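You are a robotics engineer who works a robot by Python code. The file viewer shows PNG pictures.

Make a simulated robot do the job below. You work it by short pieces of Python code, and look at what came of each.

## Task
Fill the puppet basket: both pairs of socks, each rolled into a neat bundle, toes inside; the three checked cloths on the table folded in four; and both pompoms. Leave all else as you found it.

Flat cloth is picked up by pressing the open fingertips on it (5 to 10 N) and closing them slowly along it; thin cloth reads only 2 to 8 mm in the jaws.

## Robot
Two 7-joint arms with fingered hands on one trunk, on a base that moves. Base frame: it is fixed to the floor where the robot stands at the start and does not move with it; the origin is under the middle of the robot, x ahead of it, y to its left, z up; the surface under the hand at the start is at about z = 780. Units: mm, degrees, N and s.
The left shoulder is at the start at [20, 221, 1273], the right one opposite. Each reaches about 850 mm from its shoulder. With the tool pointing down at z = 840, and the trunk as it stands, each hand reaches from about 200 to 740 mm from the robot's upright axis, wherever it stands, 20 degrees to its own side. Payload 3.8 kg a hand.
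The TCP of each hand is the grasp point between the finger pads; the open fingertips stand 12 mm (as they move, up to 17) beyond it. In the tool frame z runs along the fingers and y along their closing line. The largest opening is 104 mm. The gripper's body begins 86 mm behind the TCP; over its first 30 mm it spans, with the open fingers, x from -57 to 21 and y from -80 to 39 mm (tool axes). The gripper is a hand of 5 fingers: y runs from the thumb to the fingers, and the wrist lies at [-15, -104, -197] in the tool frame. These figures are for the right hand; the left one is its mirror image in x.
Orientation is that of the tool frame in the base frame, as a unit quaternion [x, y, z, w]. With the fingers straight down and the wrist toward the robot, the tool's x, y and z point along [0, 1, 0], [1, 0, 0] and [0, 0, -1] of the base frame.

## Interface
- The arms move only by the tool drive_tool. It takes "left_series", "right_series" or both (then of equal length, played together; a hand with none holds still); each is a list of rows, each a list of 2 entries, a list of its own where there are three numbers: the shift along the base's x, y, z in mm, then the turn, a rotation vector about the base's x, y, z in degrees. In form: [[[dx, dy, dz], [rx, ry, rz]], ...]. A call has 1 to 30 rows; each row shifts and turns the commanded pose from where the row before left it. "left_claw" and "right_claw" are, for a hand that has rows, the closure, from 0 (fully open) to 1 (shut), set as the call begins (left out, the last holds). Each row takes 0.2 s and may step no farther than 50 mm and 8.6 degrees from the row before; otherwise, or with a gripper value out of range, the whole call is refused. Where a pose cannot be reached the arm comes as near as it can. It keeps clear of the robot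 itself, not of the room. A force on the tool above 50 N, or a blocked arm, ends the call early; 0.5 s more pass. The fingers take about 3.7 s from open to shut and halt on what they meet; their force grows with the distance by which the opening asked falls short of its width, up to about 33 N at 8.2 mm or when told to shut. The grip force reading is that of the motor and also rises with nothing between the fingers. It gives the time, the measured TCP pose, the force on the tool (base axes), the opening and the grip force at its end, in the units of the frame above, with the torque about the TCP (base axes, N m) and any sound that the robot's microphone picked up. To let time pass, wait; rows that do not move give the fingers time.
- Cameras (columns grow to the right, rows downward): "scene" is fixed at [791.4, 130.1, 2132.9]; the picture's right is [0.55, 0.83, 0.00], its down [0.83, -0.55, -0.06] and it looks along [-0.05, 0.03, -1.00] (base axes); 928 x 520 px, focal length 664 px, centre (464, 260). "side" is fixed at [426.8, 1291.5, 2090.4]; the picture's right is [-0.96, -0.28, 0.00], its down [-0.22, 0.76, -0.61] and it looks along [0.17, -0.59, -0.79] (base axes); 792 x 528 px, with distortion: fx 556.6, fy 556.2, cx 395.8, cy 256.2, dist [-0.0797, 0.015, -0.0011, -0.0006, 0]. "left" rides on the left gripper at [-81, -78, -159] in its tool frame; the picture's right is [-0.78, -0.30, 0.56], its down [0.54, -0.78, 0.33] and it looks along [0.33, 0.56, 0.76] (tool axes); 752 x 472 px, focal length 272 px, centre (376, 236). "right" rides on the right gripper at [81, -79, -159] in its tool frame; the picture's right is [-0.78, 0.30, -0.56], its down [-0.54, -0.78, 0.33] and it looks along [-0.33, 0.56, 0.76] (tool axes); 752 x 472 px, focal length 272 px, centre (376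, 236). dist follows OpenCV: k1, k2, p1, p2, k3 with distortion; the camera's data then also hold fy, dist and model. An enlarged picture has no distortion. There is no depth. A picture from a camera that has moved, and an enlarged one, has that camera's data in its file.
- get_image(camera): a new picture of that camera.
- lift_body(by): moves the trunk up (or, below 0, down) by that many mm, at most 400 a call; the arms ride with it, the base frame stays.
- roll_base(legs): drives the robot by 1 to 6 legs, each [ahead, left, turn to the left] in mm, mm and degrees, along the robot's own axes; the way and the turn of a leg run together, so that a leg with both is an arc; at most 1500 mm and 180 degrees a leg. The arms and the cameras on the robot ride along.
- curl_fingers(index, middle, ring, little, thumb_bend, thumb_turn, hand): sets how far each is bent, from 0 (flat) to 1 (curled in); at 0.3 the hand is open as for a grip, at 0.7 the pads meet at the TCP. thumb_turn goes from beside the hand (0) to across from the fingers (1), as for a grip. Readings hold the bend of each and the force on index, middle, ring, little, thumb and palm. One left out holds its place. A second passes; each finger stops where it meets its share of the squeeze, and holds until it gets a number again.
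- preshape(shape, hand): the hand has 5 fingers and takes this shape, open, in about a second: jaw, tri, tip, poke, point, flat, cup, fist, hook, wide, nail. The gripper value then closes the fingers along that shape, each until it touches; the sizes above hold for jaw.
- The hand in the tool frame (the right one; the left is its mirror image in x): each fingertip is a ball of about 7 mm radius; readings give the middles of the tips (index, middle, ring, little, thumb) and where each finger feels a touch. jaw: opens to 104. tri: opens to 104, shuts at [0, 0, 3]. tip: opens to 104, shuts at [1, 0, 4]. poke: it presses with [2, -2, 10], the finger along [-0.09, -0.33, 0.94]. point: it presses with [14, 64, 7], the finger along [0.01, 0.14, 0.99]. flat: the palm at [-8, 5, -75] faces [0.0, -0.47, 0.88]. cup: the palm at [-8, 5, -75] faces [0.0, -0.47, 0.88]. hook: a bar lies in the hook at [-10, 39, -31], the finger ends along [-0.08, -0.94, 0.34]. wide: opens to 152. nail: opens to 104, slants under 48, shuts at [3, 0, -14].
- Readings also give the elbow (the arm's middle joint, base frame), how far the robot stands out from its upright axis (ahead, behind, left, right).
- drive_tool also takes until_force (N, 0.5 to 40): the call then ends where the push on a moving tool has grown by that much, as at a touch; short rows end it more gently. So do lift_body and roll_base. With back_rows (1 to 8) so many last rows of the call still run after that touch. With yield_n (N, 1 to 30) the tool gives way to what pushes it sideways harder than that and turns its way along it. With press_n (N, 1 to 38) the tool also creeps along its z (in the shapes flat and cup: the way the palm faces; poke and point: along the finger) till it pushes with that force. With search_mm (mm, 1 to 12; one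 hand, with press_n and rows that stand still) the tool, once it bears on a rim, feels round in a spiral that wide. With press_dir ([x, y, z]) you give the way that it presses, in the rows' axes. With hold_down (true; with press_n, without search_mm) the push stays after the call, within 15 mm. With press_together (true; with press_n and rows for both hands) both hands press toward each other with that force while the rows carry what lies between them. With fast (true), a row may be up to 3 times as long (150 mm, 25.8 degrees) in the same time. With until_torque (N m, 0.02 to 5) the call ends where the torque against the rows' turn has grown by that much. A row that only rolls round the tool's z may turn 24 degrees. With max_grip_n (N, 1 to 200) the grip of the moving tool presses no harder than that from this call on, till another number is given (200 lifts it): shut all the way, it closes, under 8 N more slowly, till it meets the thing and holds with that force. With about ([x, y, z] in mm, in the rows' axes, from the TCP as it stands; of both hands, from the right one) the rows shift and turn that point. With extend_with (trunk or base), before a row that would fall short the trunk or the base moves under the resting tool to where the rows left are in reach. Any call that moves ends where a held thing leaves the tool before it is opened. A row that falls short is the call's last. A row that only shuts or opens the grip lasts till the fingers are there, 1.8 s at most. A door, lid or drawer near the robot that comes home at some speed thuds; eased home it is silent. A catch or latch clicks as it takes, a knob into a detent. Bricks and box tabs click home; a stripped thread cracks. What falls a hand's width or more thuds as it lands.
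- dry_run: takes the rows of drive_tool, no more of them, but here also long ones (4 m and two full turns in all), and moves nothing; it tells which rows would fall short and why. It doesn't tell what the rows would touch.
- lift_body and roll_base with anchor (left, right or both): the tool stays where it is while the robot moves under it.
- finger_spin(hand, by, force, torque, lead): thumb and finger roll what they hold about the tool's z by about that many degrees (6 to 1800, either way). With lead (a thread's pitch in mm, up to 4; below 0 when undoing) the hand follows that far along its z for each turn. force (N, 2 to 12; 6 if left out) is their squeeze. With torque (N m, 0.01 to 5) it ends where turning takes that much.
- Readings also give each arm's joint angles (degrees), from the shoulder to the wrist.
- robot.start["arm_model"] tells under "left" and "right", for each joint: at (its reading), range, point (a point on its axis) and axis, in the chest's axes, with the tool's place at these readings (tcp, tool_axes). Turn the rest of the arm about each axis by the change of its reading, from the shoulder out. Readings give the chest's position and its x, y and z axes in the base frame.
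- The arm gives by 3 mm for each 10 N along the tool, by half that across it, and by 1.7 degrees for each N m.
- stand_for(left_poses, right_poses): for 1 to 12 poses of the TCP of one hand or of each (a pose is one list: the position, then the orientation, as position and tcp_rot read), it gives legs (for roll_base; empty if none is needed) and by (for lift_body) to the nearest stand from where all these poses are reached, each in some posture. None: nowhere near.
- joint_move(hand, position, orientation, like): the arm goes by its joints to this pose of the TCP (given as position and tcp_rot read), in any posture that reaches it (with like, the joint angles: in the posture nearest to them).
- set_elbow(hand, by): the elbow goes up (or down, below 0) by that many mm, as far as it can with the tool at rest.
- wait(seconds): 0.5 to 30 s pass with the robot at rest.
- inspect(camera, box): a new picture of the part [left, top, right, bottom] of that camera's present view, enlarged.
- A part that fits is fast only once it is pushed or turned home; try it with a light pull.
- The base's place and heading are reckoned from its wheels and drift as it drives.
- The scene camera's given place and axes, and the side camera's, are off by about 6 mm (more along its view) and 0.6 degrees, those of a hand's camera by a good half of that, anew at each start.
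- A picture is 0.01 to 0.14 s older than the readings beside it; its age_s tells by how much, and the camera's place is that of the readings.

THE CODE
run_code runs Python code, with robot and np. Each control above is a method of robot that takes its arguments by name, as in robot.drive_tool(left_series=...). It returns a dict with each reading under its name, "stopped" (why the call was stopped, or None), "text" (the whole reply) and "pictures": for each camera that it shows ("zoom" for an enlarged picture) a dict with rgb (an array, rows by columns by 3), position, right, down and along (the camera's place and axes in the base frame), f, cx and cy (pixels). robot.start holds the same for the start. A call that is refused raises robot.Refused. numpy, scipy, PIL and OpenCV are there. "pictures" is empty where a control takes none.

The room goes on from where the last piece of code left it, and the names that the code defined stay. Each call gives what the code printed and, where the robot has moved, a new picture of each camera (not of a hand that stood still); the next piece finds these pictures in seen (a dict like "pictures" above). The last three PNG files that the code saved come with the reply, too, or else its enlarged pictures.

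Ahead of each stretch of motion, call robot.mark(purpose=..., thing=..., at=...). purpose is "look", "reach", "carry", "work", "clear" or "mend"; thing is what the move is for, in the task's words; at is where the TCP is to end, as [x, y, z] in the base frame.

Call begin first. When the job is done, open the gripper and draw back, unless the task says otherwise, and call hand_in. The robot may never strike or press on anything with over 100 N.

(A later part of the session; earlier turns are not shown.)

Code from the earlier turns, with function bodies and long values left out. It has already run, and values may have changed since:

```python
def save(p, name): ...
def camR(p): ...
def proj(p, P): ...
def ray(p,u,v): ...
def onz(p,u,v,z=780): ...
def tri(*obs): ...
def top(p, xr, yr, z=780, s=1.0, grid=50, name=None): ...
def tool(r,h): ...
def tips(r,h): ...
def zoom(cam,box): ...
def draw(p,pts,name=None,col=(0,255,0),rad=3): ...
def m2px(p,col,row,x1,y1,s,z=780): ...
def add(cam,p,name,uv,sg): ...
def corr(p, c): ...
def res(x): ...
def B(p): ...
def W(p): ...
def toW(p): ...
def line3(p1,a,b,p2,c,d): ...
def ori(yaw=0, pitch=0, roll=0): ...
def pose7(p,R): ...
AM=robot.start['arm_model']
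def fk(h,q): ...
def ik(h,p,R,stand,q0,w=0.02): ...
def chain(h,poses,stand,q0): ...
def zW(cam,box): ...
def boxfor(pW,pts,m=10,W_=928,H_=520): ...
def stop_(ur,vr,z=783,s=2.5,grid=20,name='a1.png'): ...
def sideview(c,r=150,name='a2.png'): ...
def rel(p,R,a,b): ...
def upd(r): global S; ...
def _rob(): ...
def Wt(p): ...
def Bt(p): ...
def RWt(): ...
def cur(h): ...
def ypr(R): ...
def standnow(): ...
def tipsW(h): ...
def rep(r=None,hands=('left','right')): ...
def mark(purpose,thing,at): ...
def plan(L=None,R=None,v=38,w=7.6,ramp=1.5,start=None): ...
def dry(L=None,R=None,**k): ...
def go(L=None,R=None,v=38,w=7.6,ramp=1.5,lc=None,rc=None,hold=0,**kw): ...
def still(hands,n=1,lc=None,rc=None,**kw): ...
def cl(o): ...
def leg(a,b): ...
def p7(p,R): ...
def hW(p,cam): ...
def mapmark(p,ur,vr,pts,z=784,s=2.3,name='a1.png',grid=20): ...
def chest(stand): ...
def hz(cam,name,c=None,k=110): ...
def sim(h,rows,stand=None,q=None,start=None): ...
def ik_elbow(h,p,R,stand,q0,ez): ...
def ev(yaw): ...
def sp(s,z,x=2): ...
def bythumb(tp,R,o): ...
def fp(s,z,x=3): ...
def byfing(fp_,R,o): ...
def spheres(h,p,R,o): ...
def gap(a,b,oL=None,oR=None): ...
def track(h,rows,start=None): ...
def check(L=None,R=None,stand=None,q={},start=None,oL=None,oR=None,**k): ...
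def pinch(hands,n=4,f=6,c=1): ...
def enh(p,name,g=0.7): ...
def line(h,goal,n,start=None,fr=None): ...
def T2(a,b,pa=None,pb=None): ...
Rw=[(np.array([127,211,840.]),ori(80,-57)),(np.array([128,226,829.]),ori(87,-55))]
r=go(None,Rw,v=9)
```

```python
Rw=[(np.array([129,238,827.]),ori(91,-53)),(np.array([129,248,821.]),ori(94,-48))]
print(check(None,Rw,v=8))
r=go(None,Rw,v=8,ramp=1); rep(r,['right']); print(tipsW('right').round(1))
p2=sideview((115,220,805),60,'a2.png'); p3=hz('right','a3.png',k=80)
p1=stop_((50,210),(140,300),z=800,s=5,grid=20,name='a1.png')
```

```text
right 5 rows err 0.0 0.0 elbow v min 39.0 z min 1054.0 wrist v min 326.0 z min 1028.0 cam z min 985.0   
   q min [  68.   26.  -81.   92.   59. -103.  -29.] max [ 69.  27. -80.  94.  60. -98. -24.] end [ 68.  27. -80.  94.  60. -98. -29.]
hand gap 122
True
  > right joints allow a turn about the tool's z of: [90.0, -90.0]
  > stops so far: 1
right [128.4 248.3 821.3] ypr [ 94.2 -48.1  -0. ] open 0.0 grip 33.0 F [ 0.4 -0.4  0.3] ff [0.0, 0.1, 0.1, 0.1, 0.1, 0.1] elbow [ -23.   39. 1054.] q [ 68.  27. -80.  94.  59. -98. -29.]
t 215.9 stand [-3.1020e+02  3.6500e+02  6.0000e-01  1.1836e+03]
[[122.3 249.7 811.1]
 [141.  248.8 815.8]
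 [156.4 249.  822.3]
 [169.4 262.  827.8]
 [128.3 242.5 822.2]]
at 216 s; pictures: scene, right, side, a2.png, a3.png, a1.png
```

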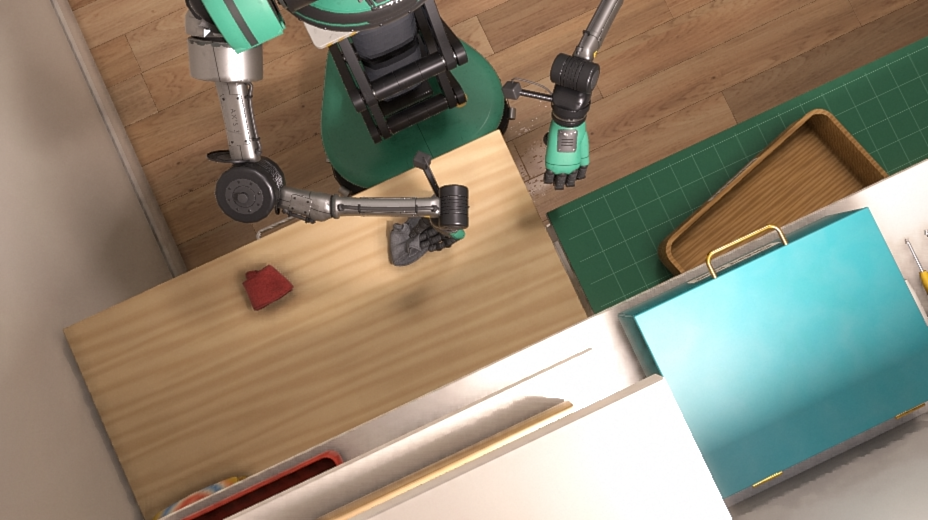

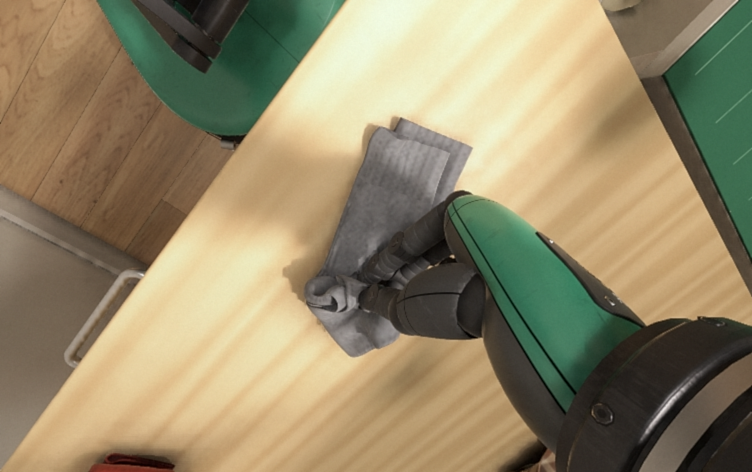

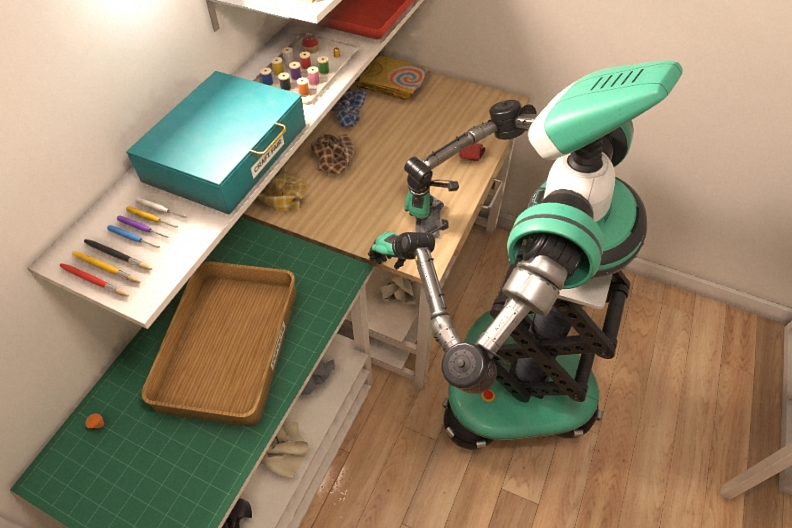

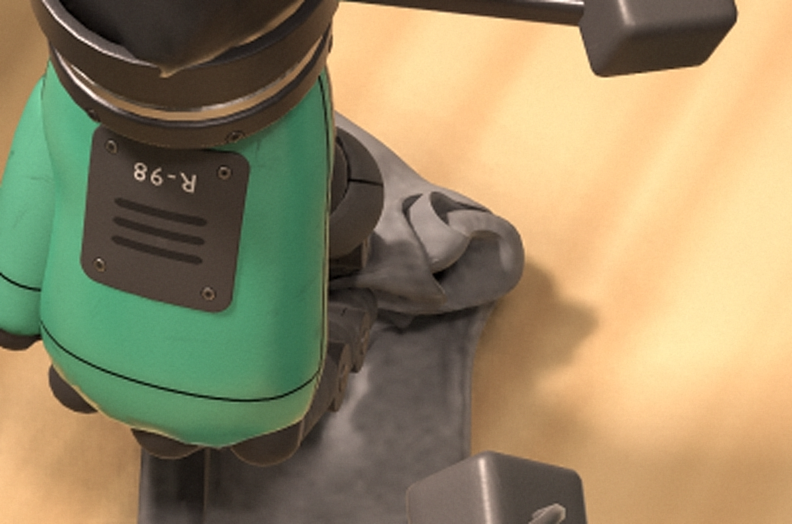

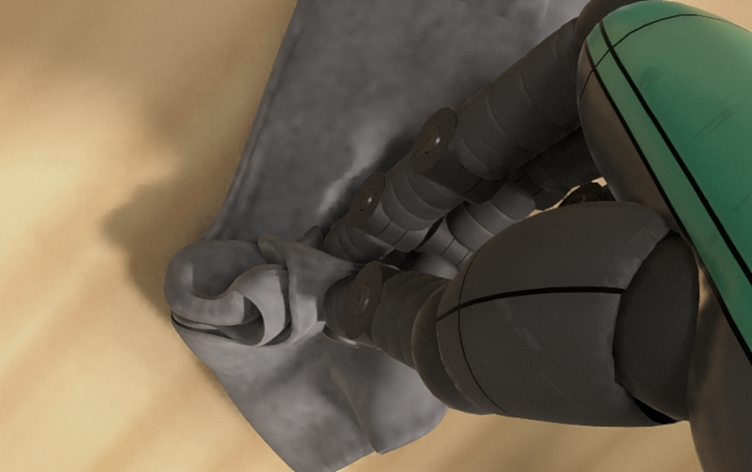

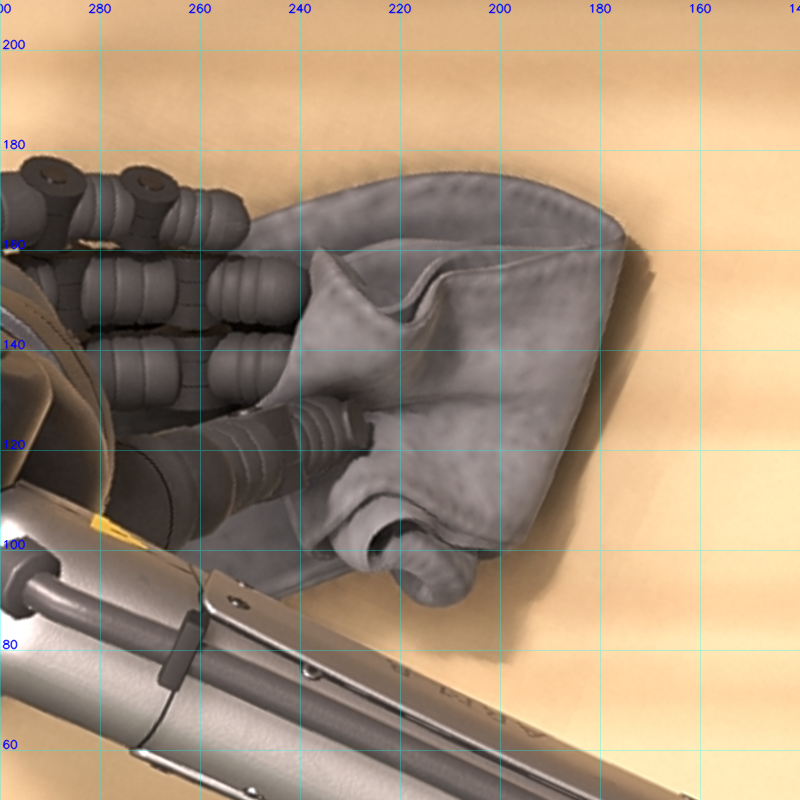

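```python
Rw=[bythumb((128,241,819),ori(91,-27),12), bythumb((128,240,812),ori(87,-4),34)]
print(check(None,Rw,v=8,w=5,oR=34))
r=go(None,Rw,v=8,w=5,ramp=1,rc=cl(36)); rep(r,['right']); print(tipsW('right').round(1))
p3=hW(zoom('right',[220,215,480,430]),'right'); save(p3,'a3.png')
p2=sideview((125,225,805),55,'a2.png')
top(p3,(60,200),(150,290),795,5,10,'a1.png')
```

```text
right 11 rows err 0.0 0.0 elbow v min -51.0 z min 1035.0 wrist v min 174.0 z min 1017.0 cam z min 977.0   
   q min [ 51.  28. -79.  95.  60. -97. -45.] max [ 67.  47. -61. 102.  83. -65. -29.] end [ 51.  47. -61. 102.  83. -65. -45.]
hand gap 133
True
  > right joints allow a turn about the tool's z of: [130.0, -150.0]
  > stops so far: 1
right [129.7 263.4 813.2] ypr [87.1 -4.  -0.1] open 36.5 grip 0.0 F [-0.1 -0.   0.2] ff [0.0, 0.0, 0.0, 0.1, 0.1, 0.0] elbow [-102.  -50. 1033.] q [ 50.  47. -60. 101.  83. -65. -45.]
t 218.3 stand [-3.1020e+02  3.6500e+02  6.0000e-01  1.1836e+03]
[[124.7 288.3 806.9]
 [142.  288.7 806.8]
 [157.6 287.9 811.7]
 [173.7 289.  822.7]
 [128.3 236.9 812.1]]
at 219 s; pictures: scene, right, side, a3.png, a2.png, a1.png
```

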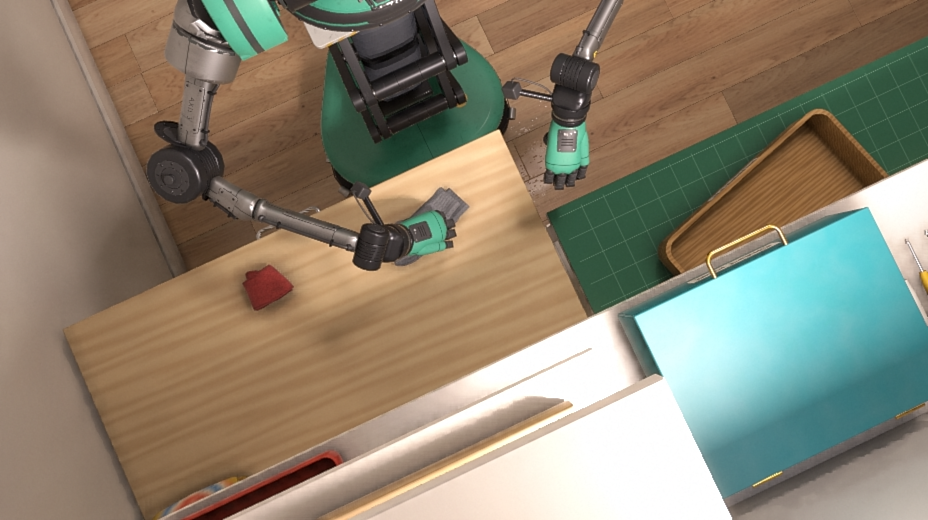

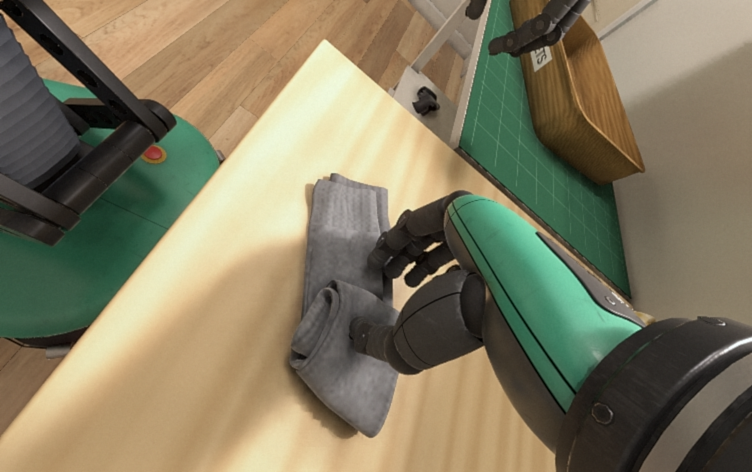

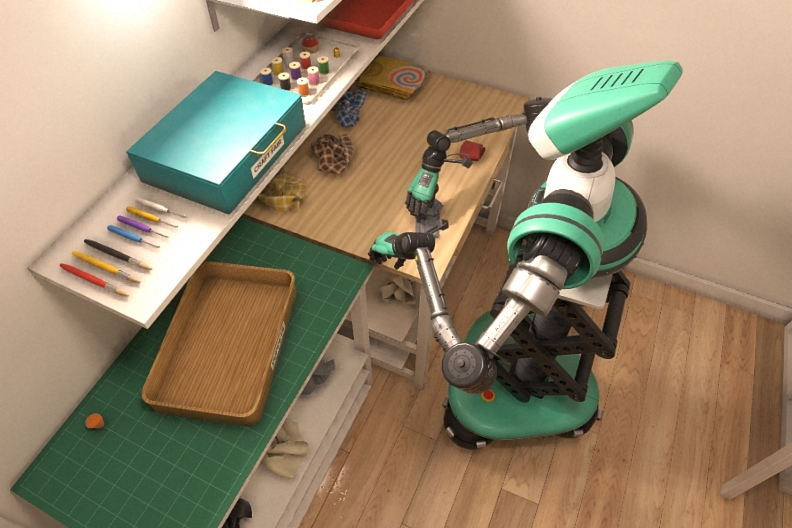

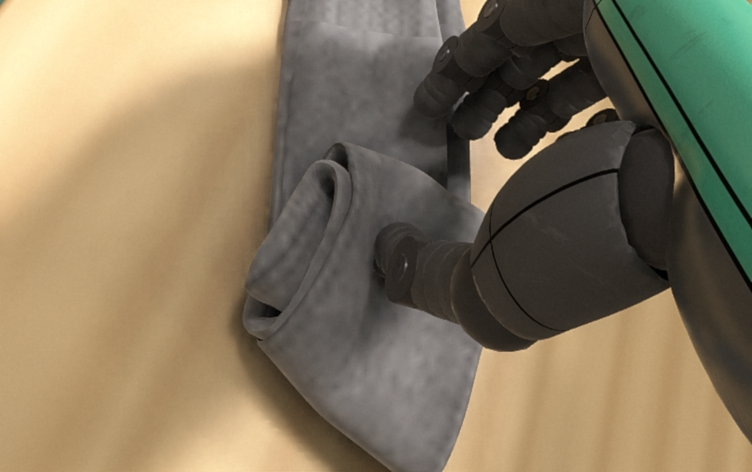

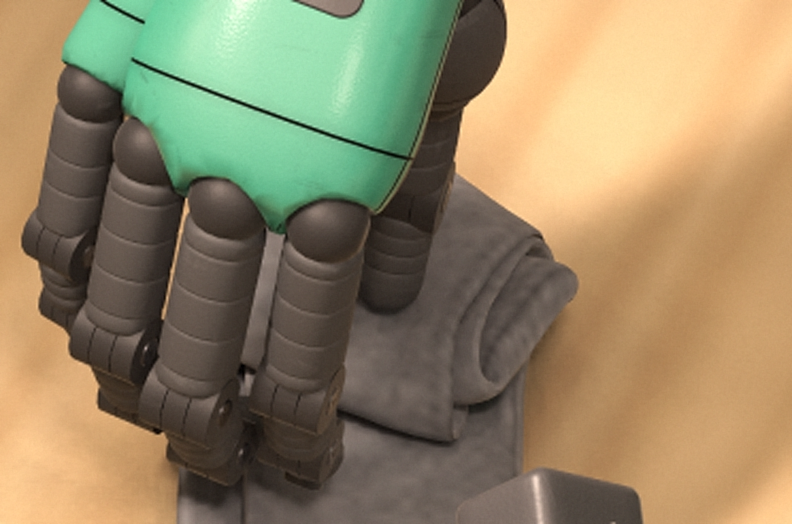

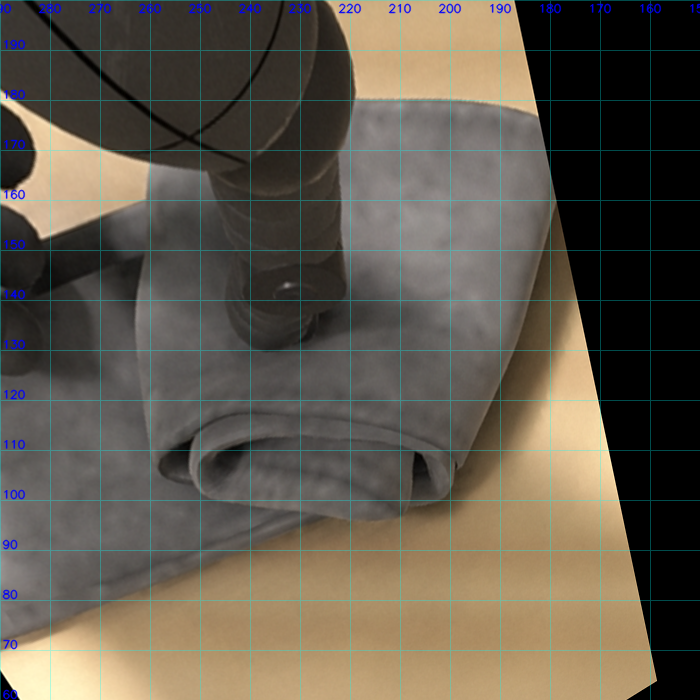

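```python
F=np.array([134,187.,0]); y=76; e,n_=ev(y); o=40
Rw=[bythumb(fp(34,827,2),ori(83,3),38), bythumb(fp(-6,823,1),ori(y+1,19),o), bythumb(fp(-15,803,0),ori(y,24),o)]
print(check(None,Rw,v=14,oR=o))
mark('reach','grey socks',bythumb(fp(-12,790,0),ori(y,26),o)[0])
r=go(None,Rw,v=14,rc=cl(o)); rep(r,['right']); print(tipsW('right').round(1))
p2=sideview((125,215,800),60,'a2.png'); p3=hW(zoom('right',[240,200,500,400]),'right'); save(p3,'a3.png')
top(p3,(60,200),(150,290),788,5,10,'a1.png')
```

```text
right 8 rows err 0.0 0.0 elbow v min -101.0 z min 1034.0 wrist v min 22.0 z min 955.0 cam z min 930.0   
   q min [ 25.  48. -59.  98.  84. -65. -79.] max [ 50.  61. -39. 103. 120. -49. -46.] end [ 25.  60. -39.  98. 120. -49. -79.]
hand gap 183
True
  > right joints allow a turn about the tool's z of: [30.0, -130.0]
  > stops so far: 1
right [136.3 196.1 816.5] ypr [75.7 24.2  0.5] open 39.5 grip 0.0 F [-0.   0.3 -0.3] ff [0.0, 0.1, 0.0, 0.0, 0.0, 0.0] elbow [-187.  -98. 1036.] q [ 26.  60. -40.  97. 121. -49. -80.]
t 220.6 stand [-3.1020e+02  3.6500e+02  6.0000e-01  1.1844e+03]
[[136.4 222.9 824.1]
 [153.7 218.2 824. ]
 [168.6 215.  827.7]
 [183.7 206.4 839.1]
 [130.3 172.7 802.4]]
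at 221 s; pictures: scene, right, side, a2.png, a3.png, a1.png
```

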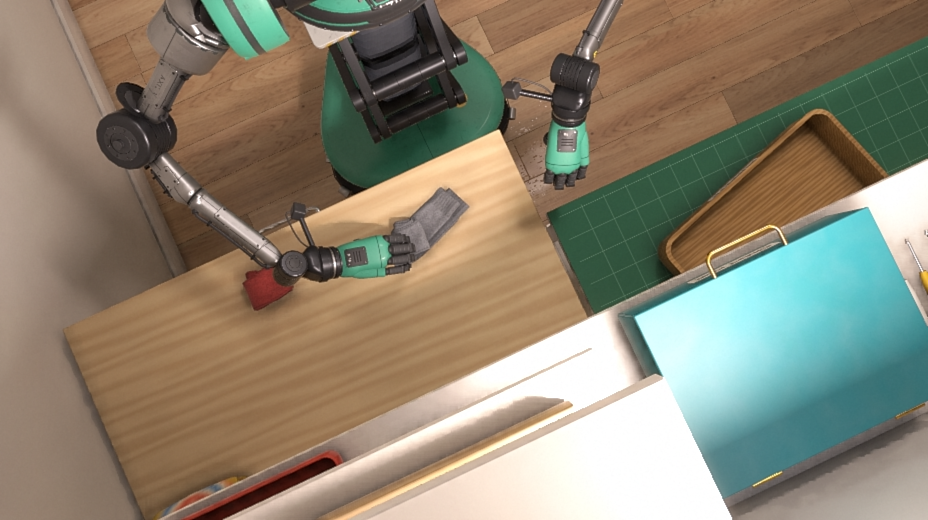

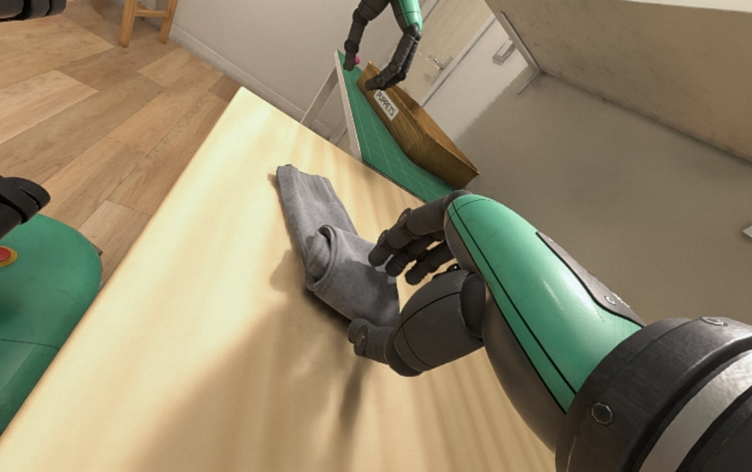

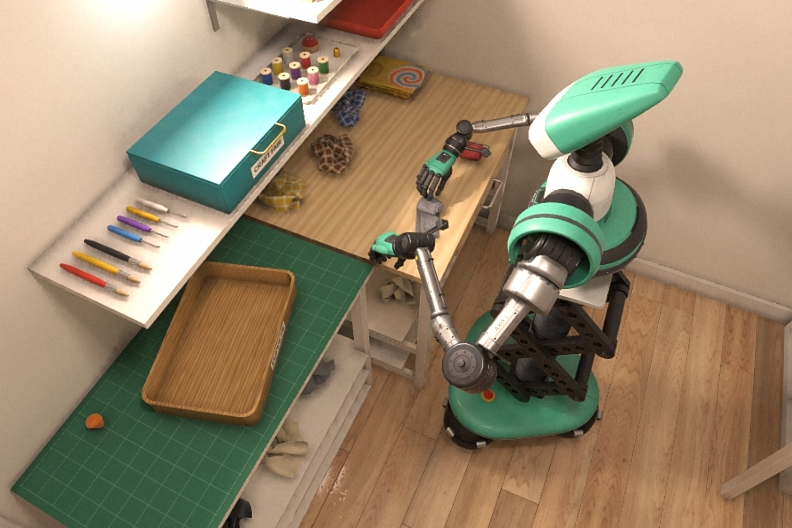

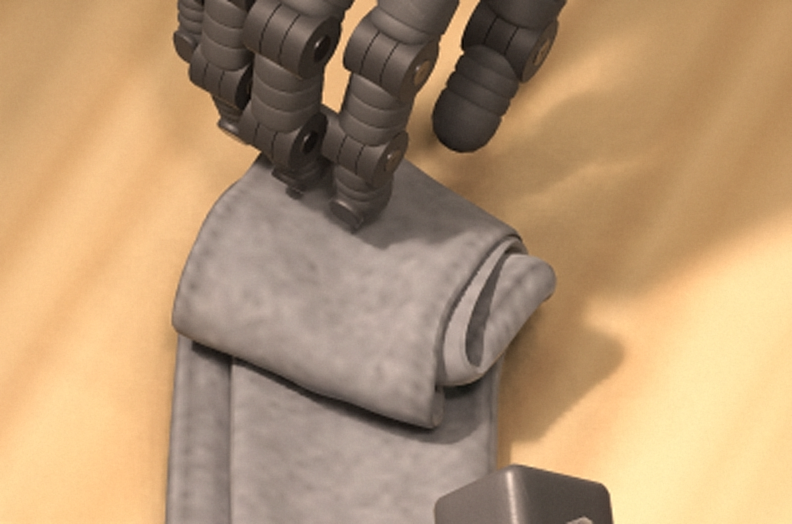

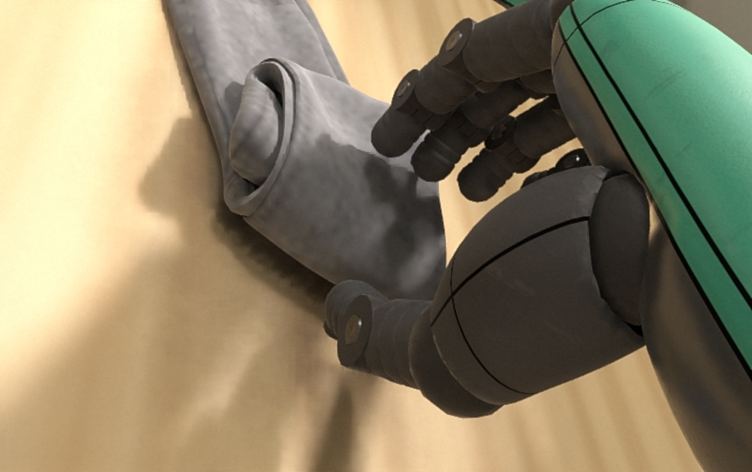

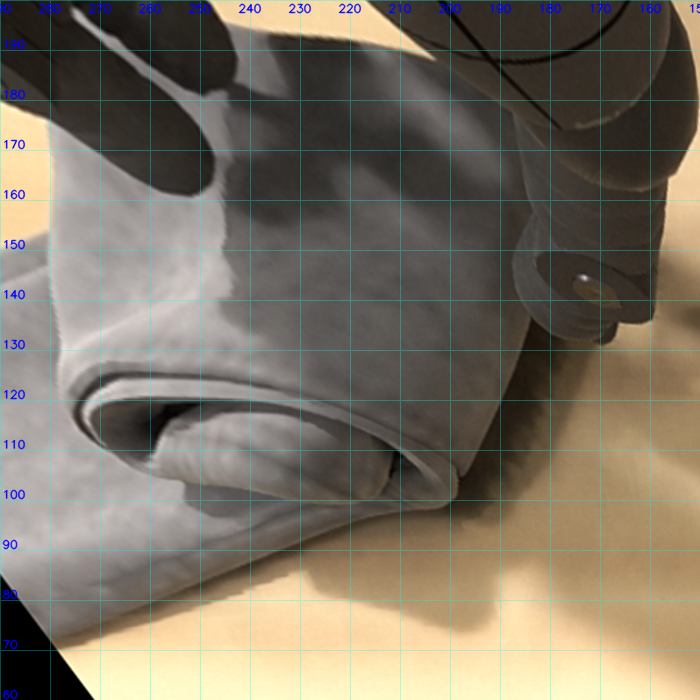

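```python
r=go(None,[bythumb(fp(-12,790,0),ori(y,26),o)],v=12,ramp=1)
r=go(None,[bythumb(fp(15,790.5,0),ori(y,25),3)],v=1.3,ramp=0.5,rc=1,hold=2); rep(r,['right']); print(tipsW('right').round(1))
p2=sideview((125,225,800),60,'a2.png'); p3=hz('right','a3.png',k=90)
Rw=[(np.array([138,213,820.]),ori(81,6)),(np.array([131,236,846.]),ori(93,-21)),(np.array([119,267,842.]),ori(106,-42)),(np.array([111,288,828.]),ori(114,-47))]
print(check(None,Rw,v=13))
Lw=line('left',(np.array([110,600,885.]),ori(-20,2,0)),4,fr=[0.35,0.7,0.92,1])
print(check(Lw,Rw,v=13))
```

```text
> right joints allow a turn about the tool's z of: [30.0, -130.0]
  > stops so far: 1
right [139.2 207.8 799.6] ypr [76.  25.4 -0.4] open 0.0 grip 32.6 F [ 0.3 -1.3  5.9] ff [0.0, 0.1, 0.0, 0.0, 0.0, 0.0] elbow [-184.  -88. 1021.] q [ 26.  57. -41.  95. 121. -48. -82.]
t 224.0 stand [-3.1020e+02  3.6500e+02  6.0000e-01  1.1841e+03]
[[135.6 215.1 796.9]
 [149.6 212.  797.5]
 [164.9 201.4 800. ]
 [179.3 194.1 811.8]
 [137.3 200.  792. ]]
right 14 rows err 0.0 0.0 elbow v min -92.0 z min 1027.0 wrist v min 36.0 z min 943.0 cam z min 917.0   
   q min [ 27.  25. -82.  96.  57. -98. -79.] max [ 67.  58. -42. 104. 118. -48. -38.] end [ 67.  25. -82. 101.  57. -98. -40.]
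hand gap 77
True
left 14 rows err 0.0 0.0 elbow v min 838.0 z min 1048.0 wrist v min 593.0 z min 1069.0 cam z min 1031.0   
   q min [ 21.  62. -39. 131.  42. -62.  32.] max [ 28.  80. -32. 133.  49. -50.  36.] end [ 21.  80. -32. 133.  49. -50.  36.]
right 14 rows err 0.0 0.0 elbow v min -92.0 z min 1027.0 wrist v min 36.0 z min 943.0 cam z min 917.0   
   q min [ 27.  25. -82.  96.  57. -98. -79.] max [ 67.  58. -42. 104. 118. -48. -38.] end [ 67.  25. -82. 101.  57. -98. -40.]
hand gap 133
True
at 224 s; pictures: scene, right, side, a2.png, a3.png
```

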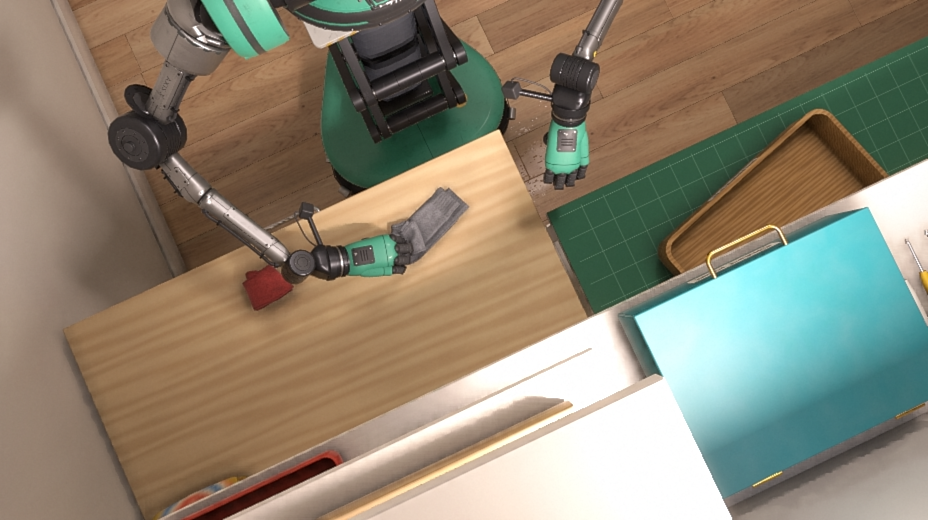

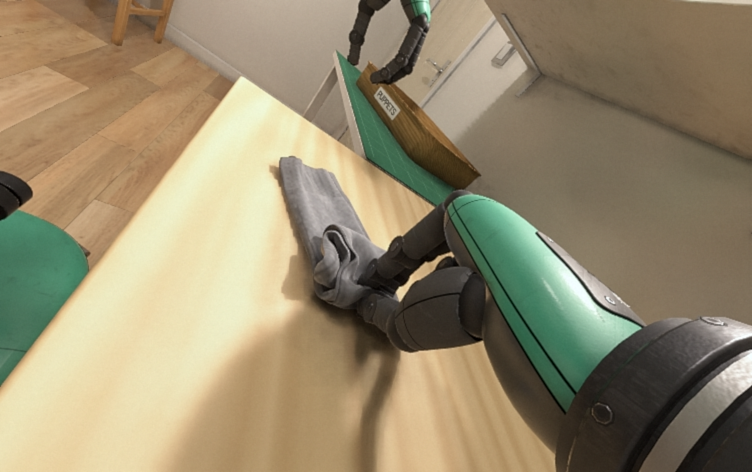

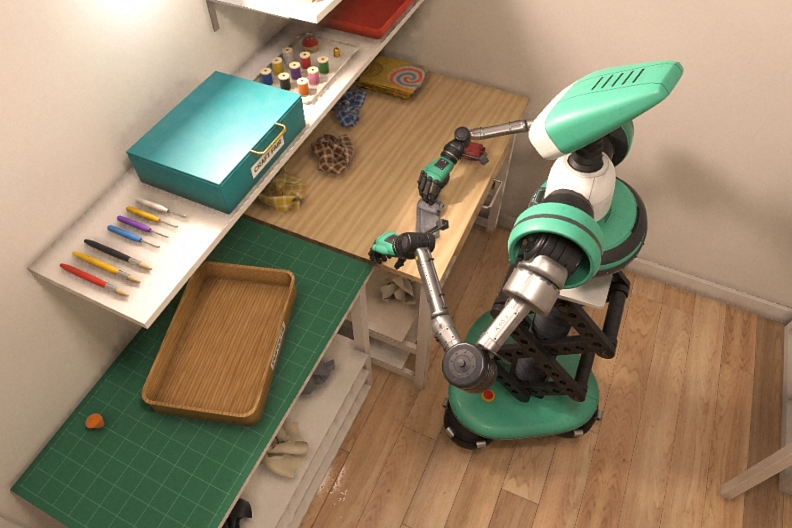

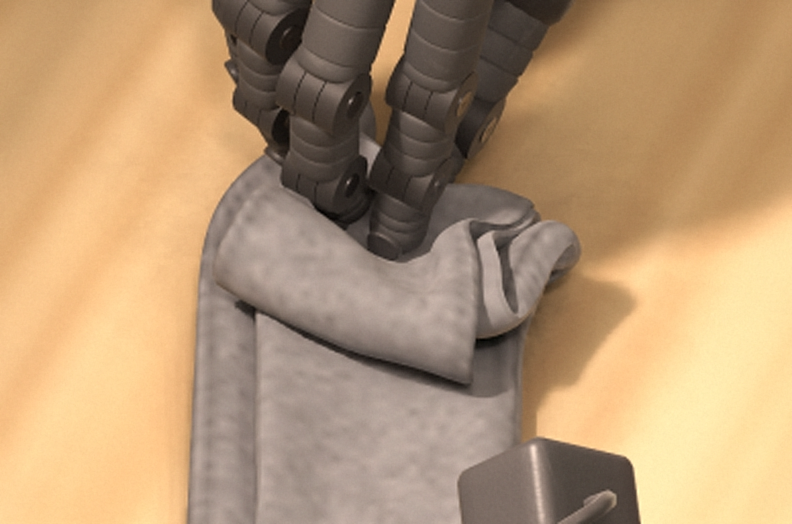

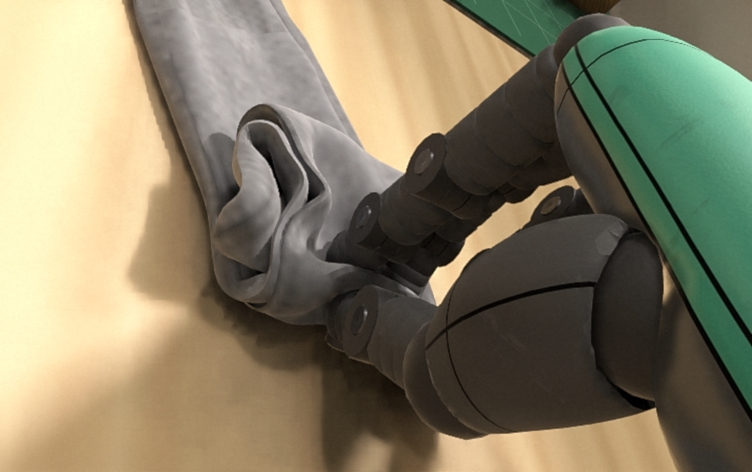

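```python
Rw=[(np.array([139,213,821.]),ori(80,5)),(np.array([135,229,844.]),ori(90,-22)),(np.array([127,250,846.]),ori(100,-45)),(np.array([120,270,836.]),ori(107,-50))]
print(check(None,Rw,v=13))
mark('work','grey socks',(111,290,826))
r=go(None,Rw,v=13); rep(r,['right'])
p2=sideview((115,255,810),65,'a2.png'); p3=hz('right','a3.png',k=90)
p1=stop_((30,210),(160,380),z=800,s=4,grid=20,name='a1.png')
```

```text
right 14 rows err 0.0 0.0 elbow v min -93.0 z min 1027.0 wrist v min 36.0 z min 943.0 cam z min 917.0   
   q min [  27.   25.  -81.   96.   57. -101.  -79.] max [ 68.  59. -42. 104. 118. -48. -34.] end [  68.   25.  -81.   98.   57. -101.  -36.]
hand gap 91
True
  > right joints allow a turn about the tool's z of: [170.0, -100.0]
  > stops so far: 1
right [120.7 270.9 833. ] ypr [107.3 -50.4   0.3] open 0.0 grip 33.3 F [ 0.2 -0.3  0.4] ff [0.0, 0.0, 0.0, 0.1, 0.0, 0.0] elbow [ -14.   53. 1061.] q [  70.   24.  -84.   97.   59. -100.  -35.]
t 227.4 stand [-3.1020e+02  3.6500e+02  6.0000e-01  1.1832e+03]
at 227 s; pictures: scene, right, side, a2.png, a3.png, a1.png
```

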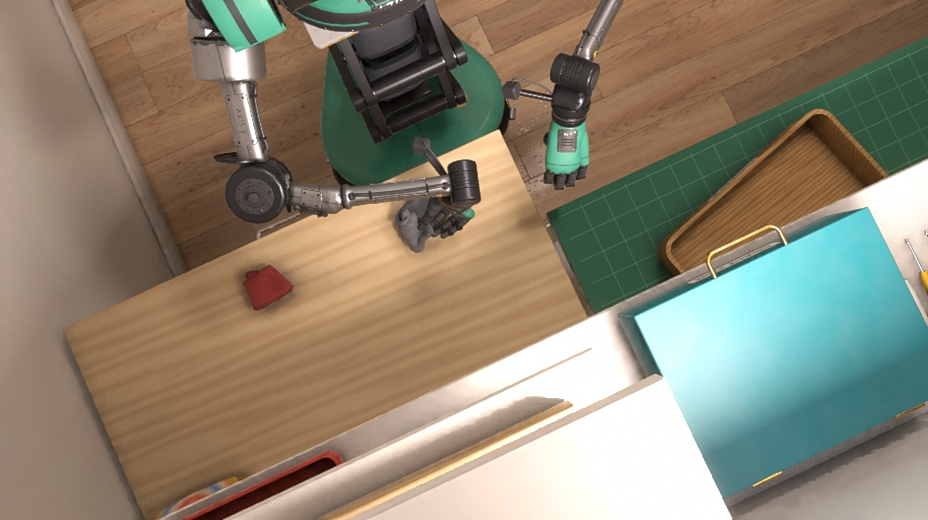

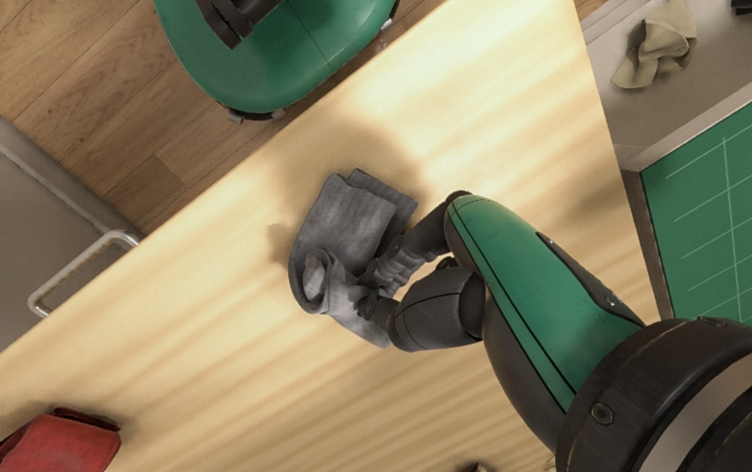

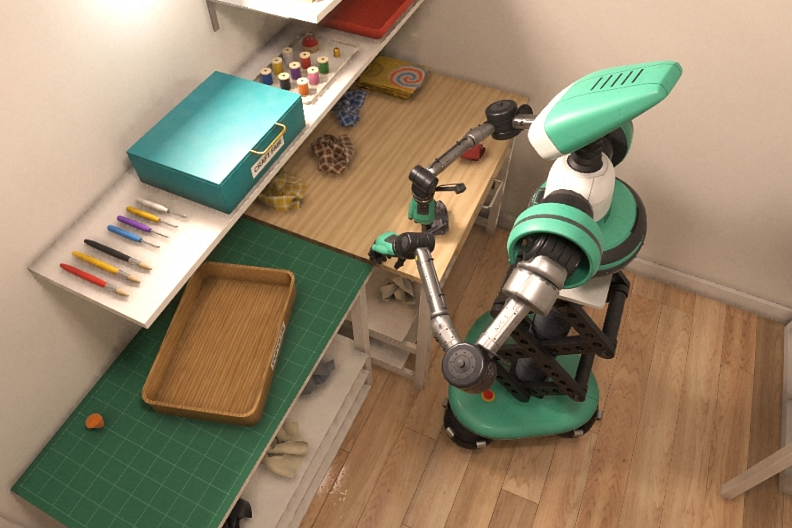

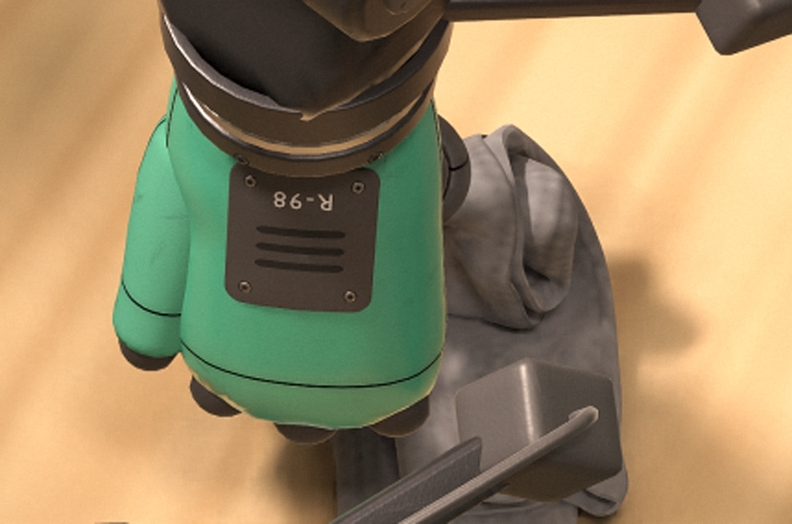

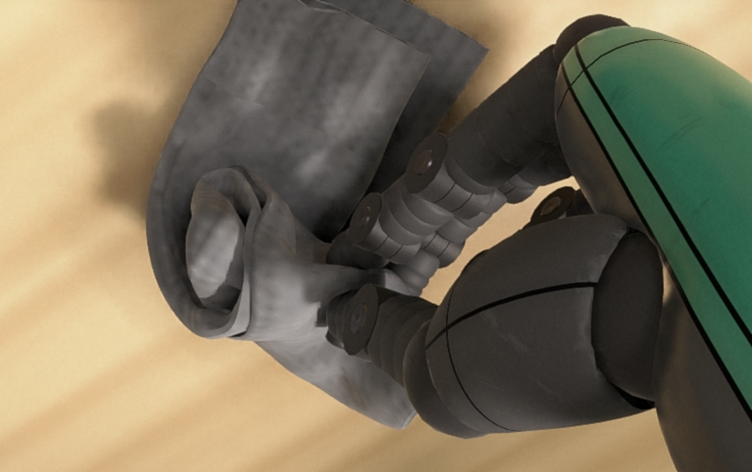

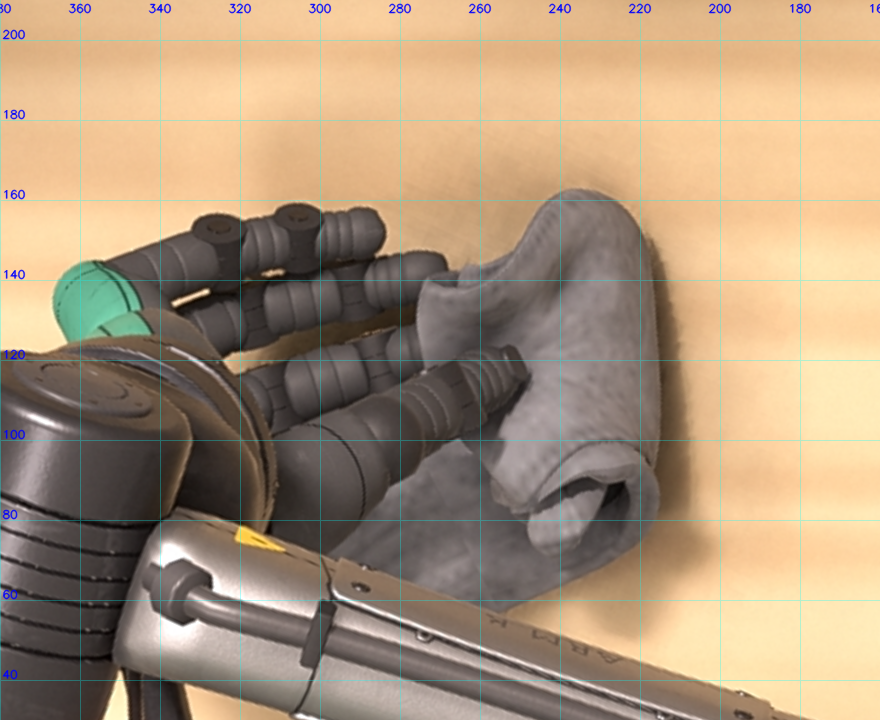

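```python
ph=hW(zoom('right',[240,130,480,370]),'right')
top(ph,(10,190),(190,380),786,4.5,10,'a1.png')
print(tipsW('right').round(1))
for a,b in [((530,325),(235,168)),((512,128),(210,335)),((560,235),(205,260))]:
    print(tri((p2,*a),(p3,*b)))
```

```text
[[115.9 268.4 826.3]
 [130.4 272.5 826.7]
 [145.9 279.  832.9]
 [158.  293.6 839.1]
 [123.4 262.  838.9]]
(array([ 85.1, 247.9, 798.6]), [2.6, 2.6])
(array([ 96.5, 238.1, 855.9]), [2.0, 2.0])
(array([ 85. , 240.7, 831.5]), [7.6, 7.6])
at 227 s; pictures: a1.png
```

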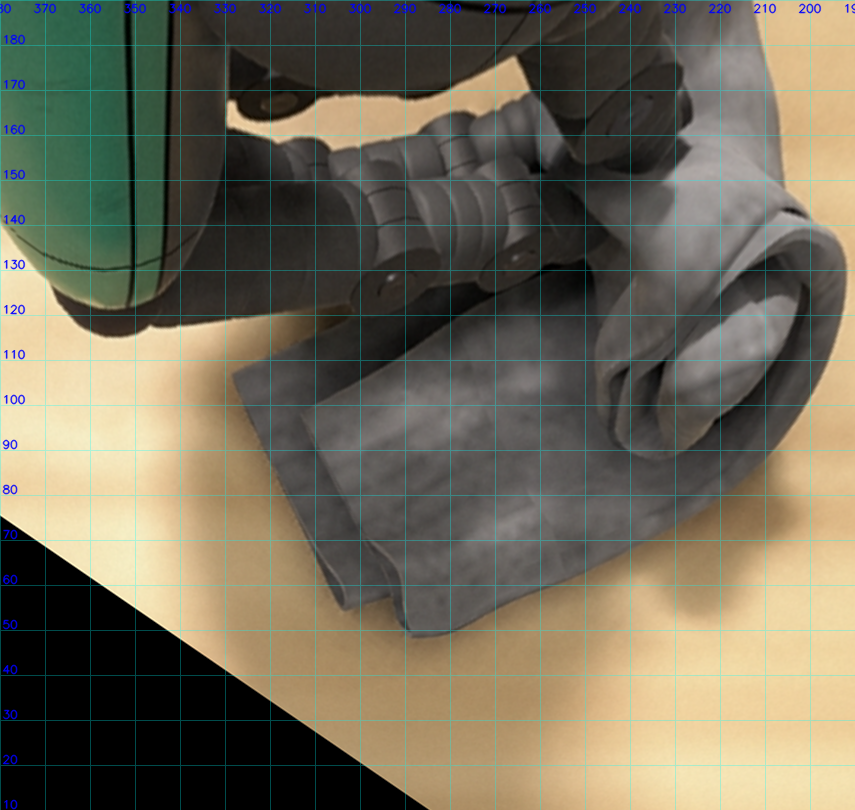

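```python
Rw=[(np.array([110,281,830.]),ori(113,-49)),(np.array([101,289,823.]),ori(117,-45))]
print(check(None,Rw,v=9))
r=go(None,Rw,v=9,ramp=1); rep(r,['right']); print(tipsW('right').round(1))
p2=sideview((105,265,805),65,'a2.png'); p3=hW(zoom('right',[240,150,480,390]),'right'); save(p3,'a3.png')
p1=stop_((20,190),(180,360),z=800,s=4.5,grid=20,name='a1.png')
```

```text
right 5 rows err 0.0 0.0 elbow v min 42.0 z min 1054.0 wrist v min 354.0 z min 1036.0 cam z min 991.0   
   q min [ 68.  25. -84.  98.  58. -99. -41.] max [ 70.  27. -84. 103.  59. -95. -35.] end [ 68.  27. -84. 103.  59. -95. -41.]
hand gap 76
True
  > right joints allow a turn about the tool's z of: [180.0, -80.0]
  > stops so far: 1
right [100.2 288.3 823.3] ypr [117.  -45.    0.2] open 0.0 grip 33.4 F [ 0.2 -0.4  0.2] ff [0.0, 0.0, 0.1, 0.0, 0.0, 0.1] elbow [ -22.   42. 1054.] q [ 68.  27. -84. 103.  59. -95. -41.]
t 228.8 stand [-3.1020e+02  3.6500e+02  6.0000e-01  1.1832e+03]
[[ 95.6 285.5 816.5]
 [109.2 292.1 816.9]
 [123.7 300.5 823.2]
 [133.4 316.4 830.5]
 [104.6 279.5 828.3]]
at 229 s; pictures: scene, right, side, a2.png, a3.png, a1.png
```

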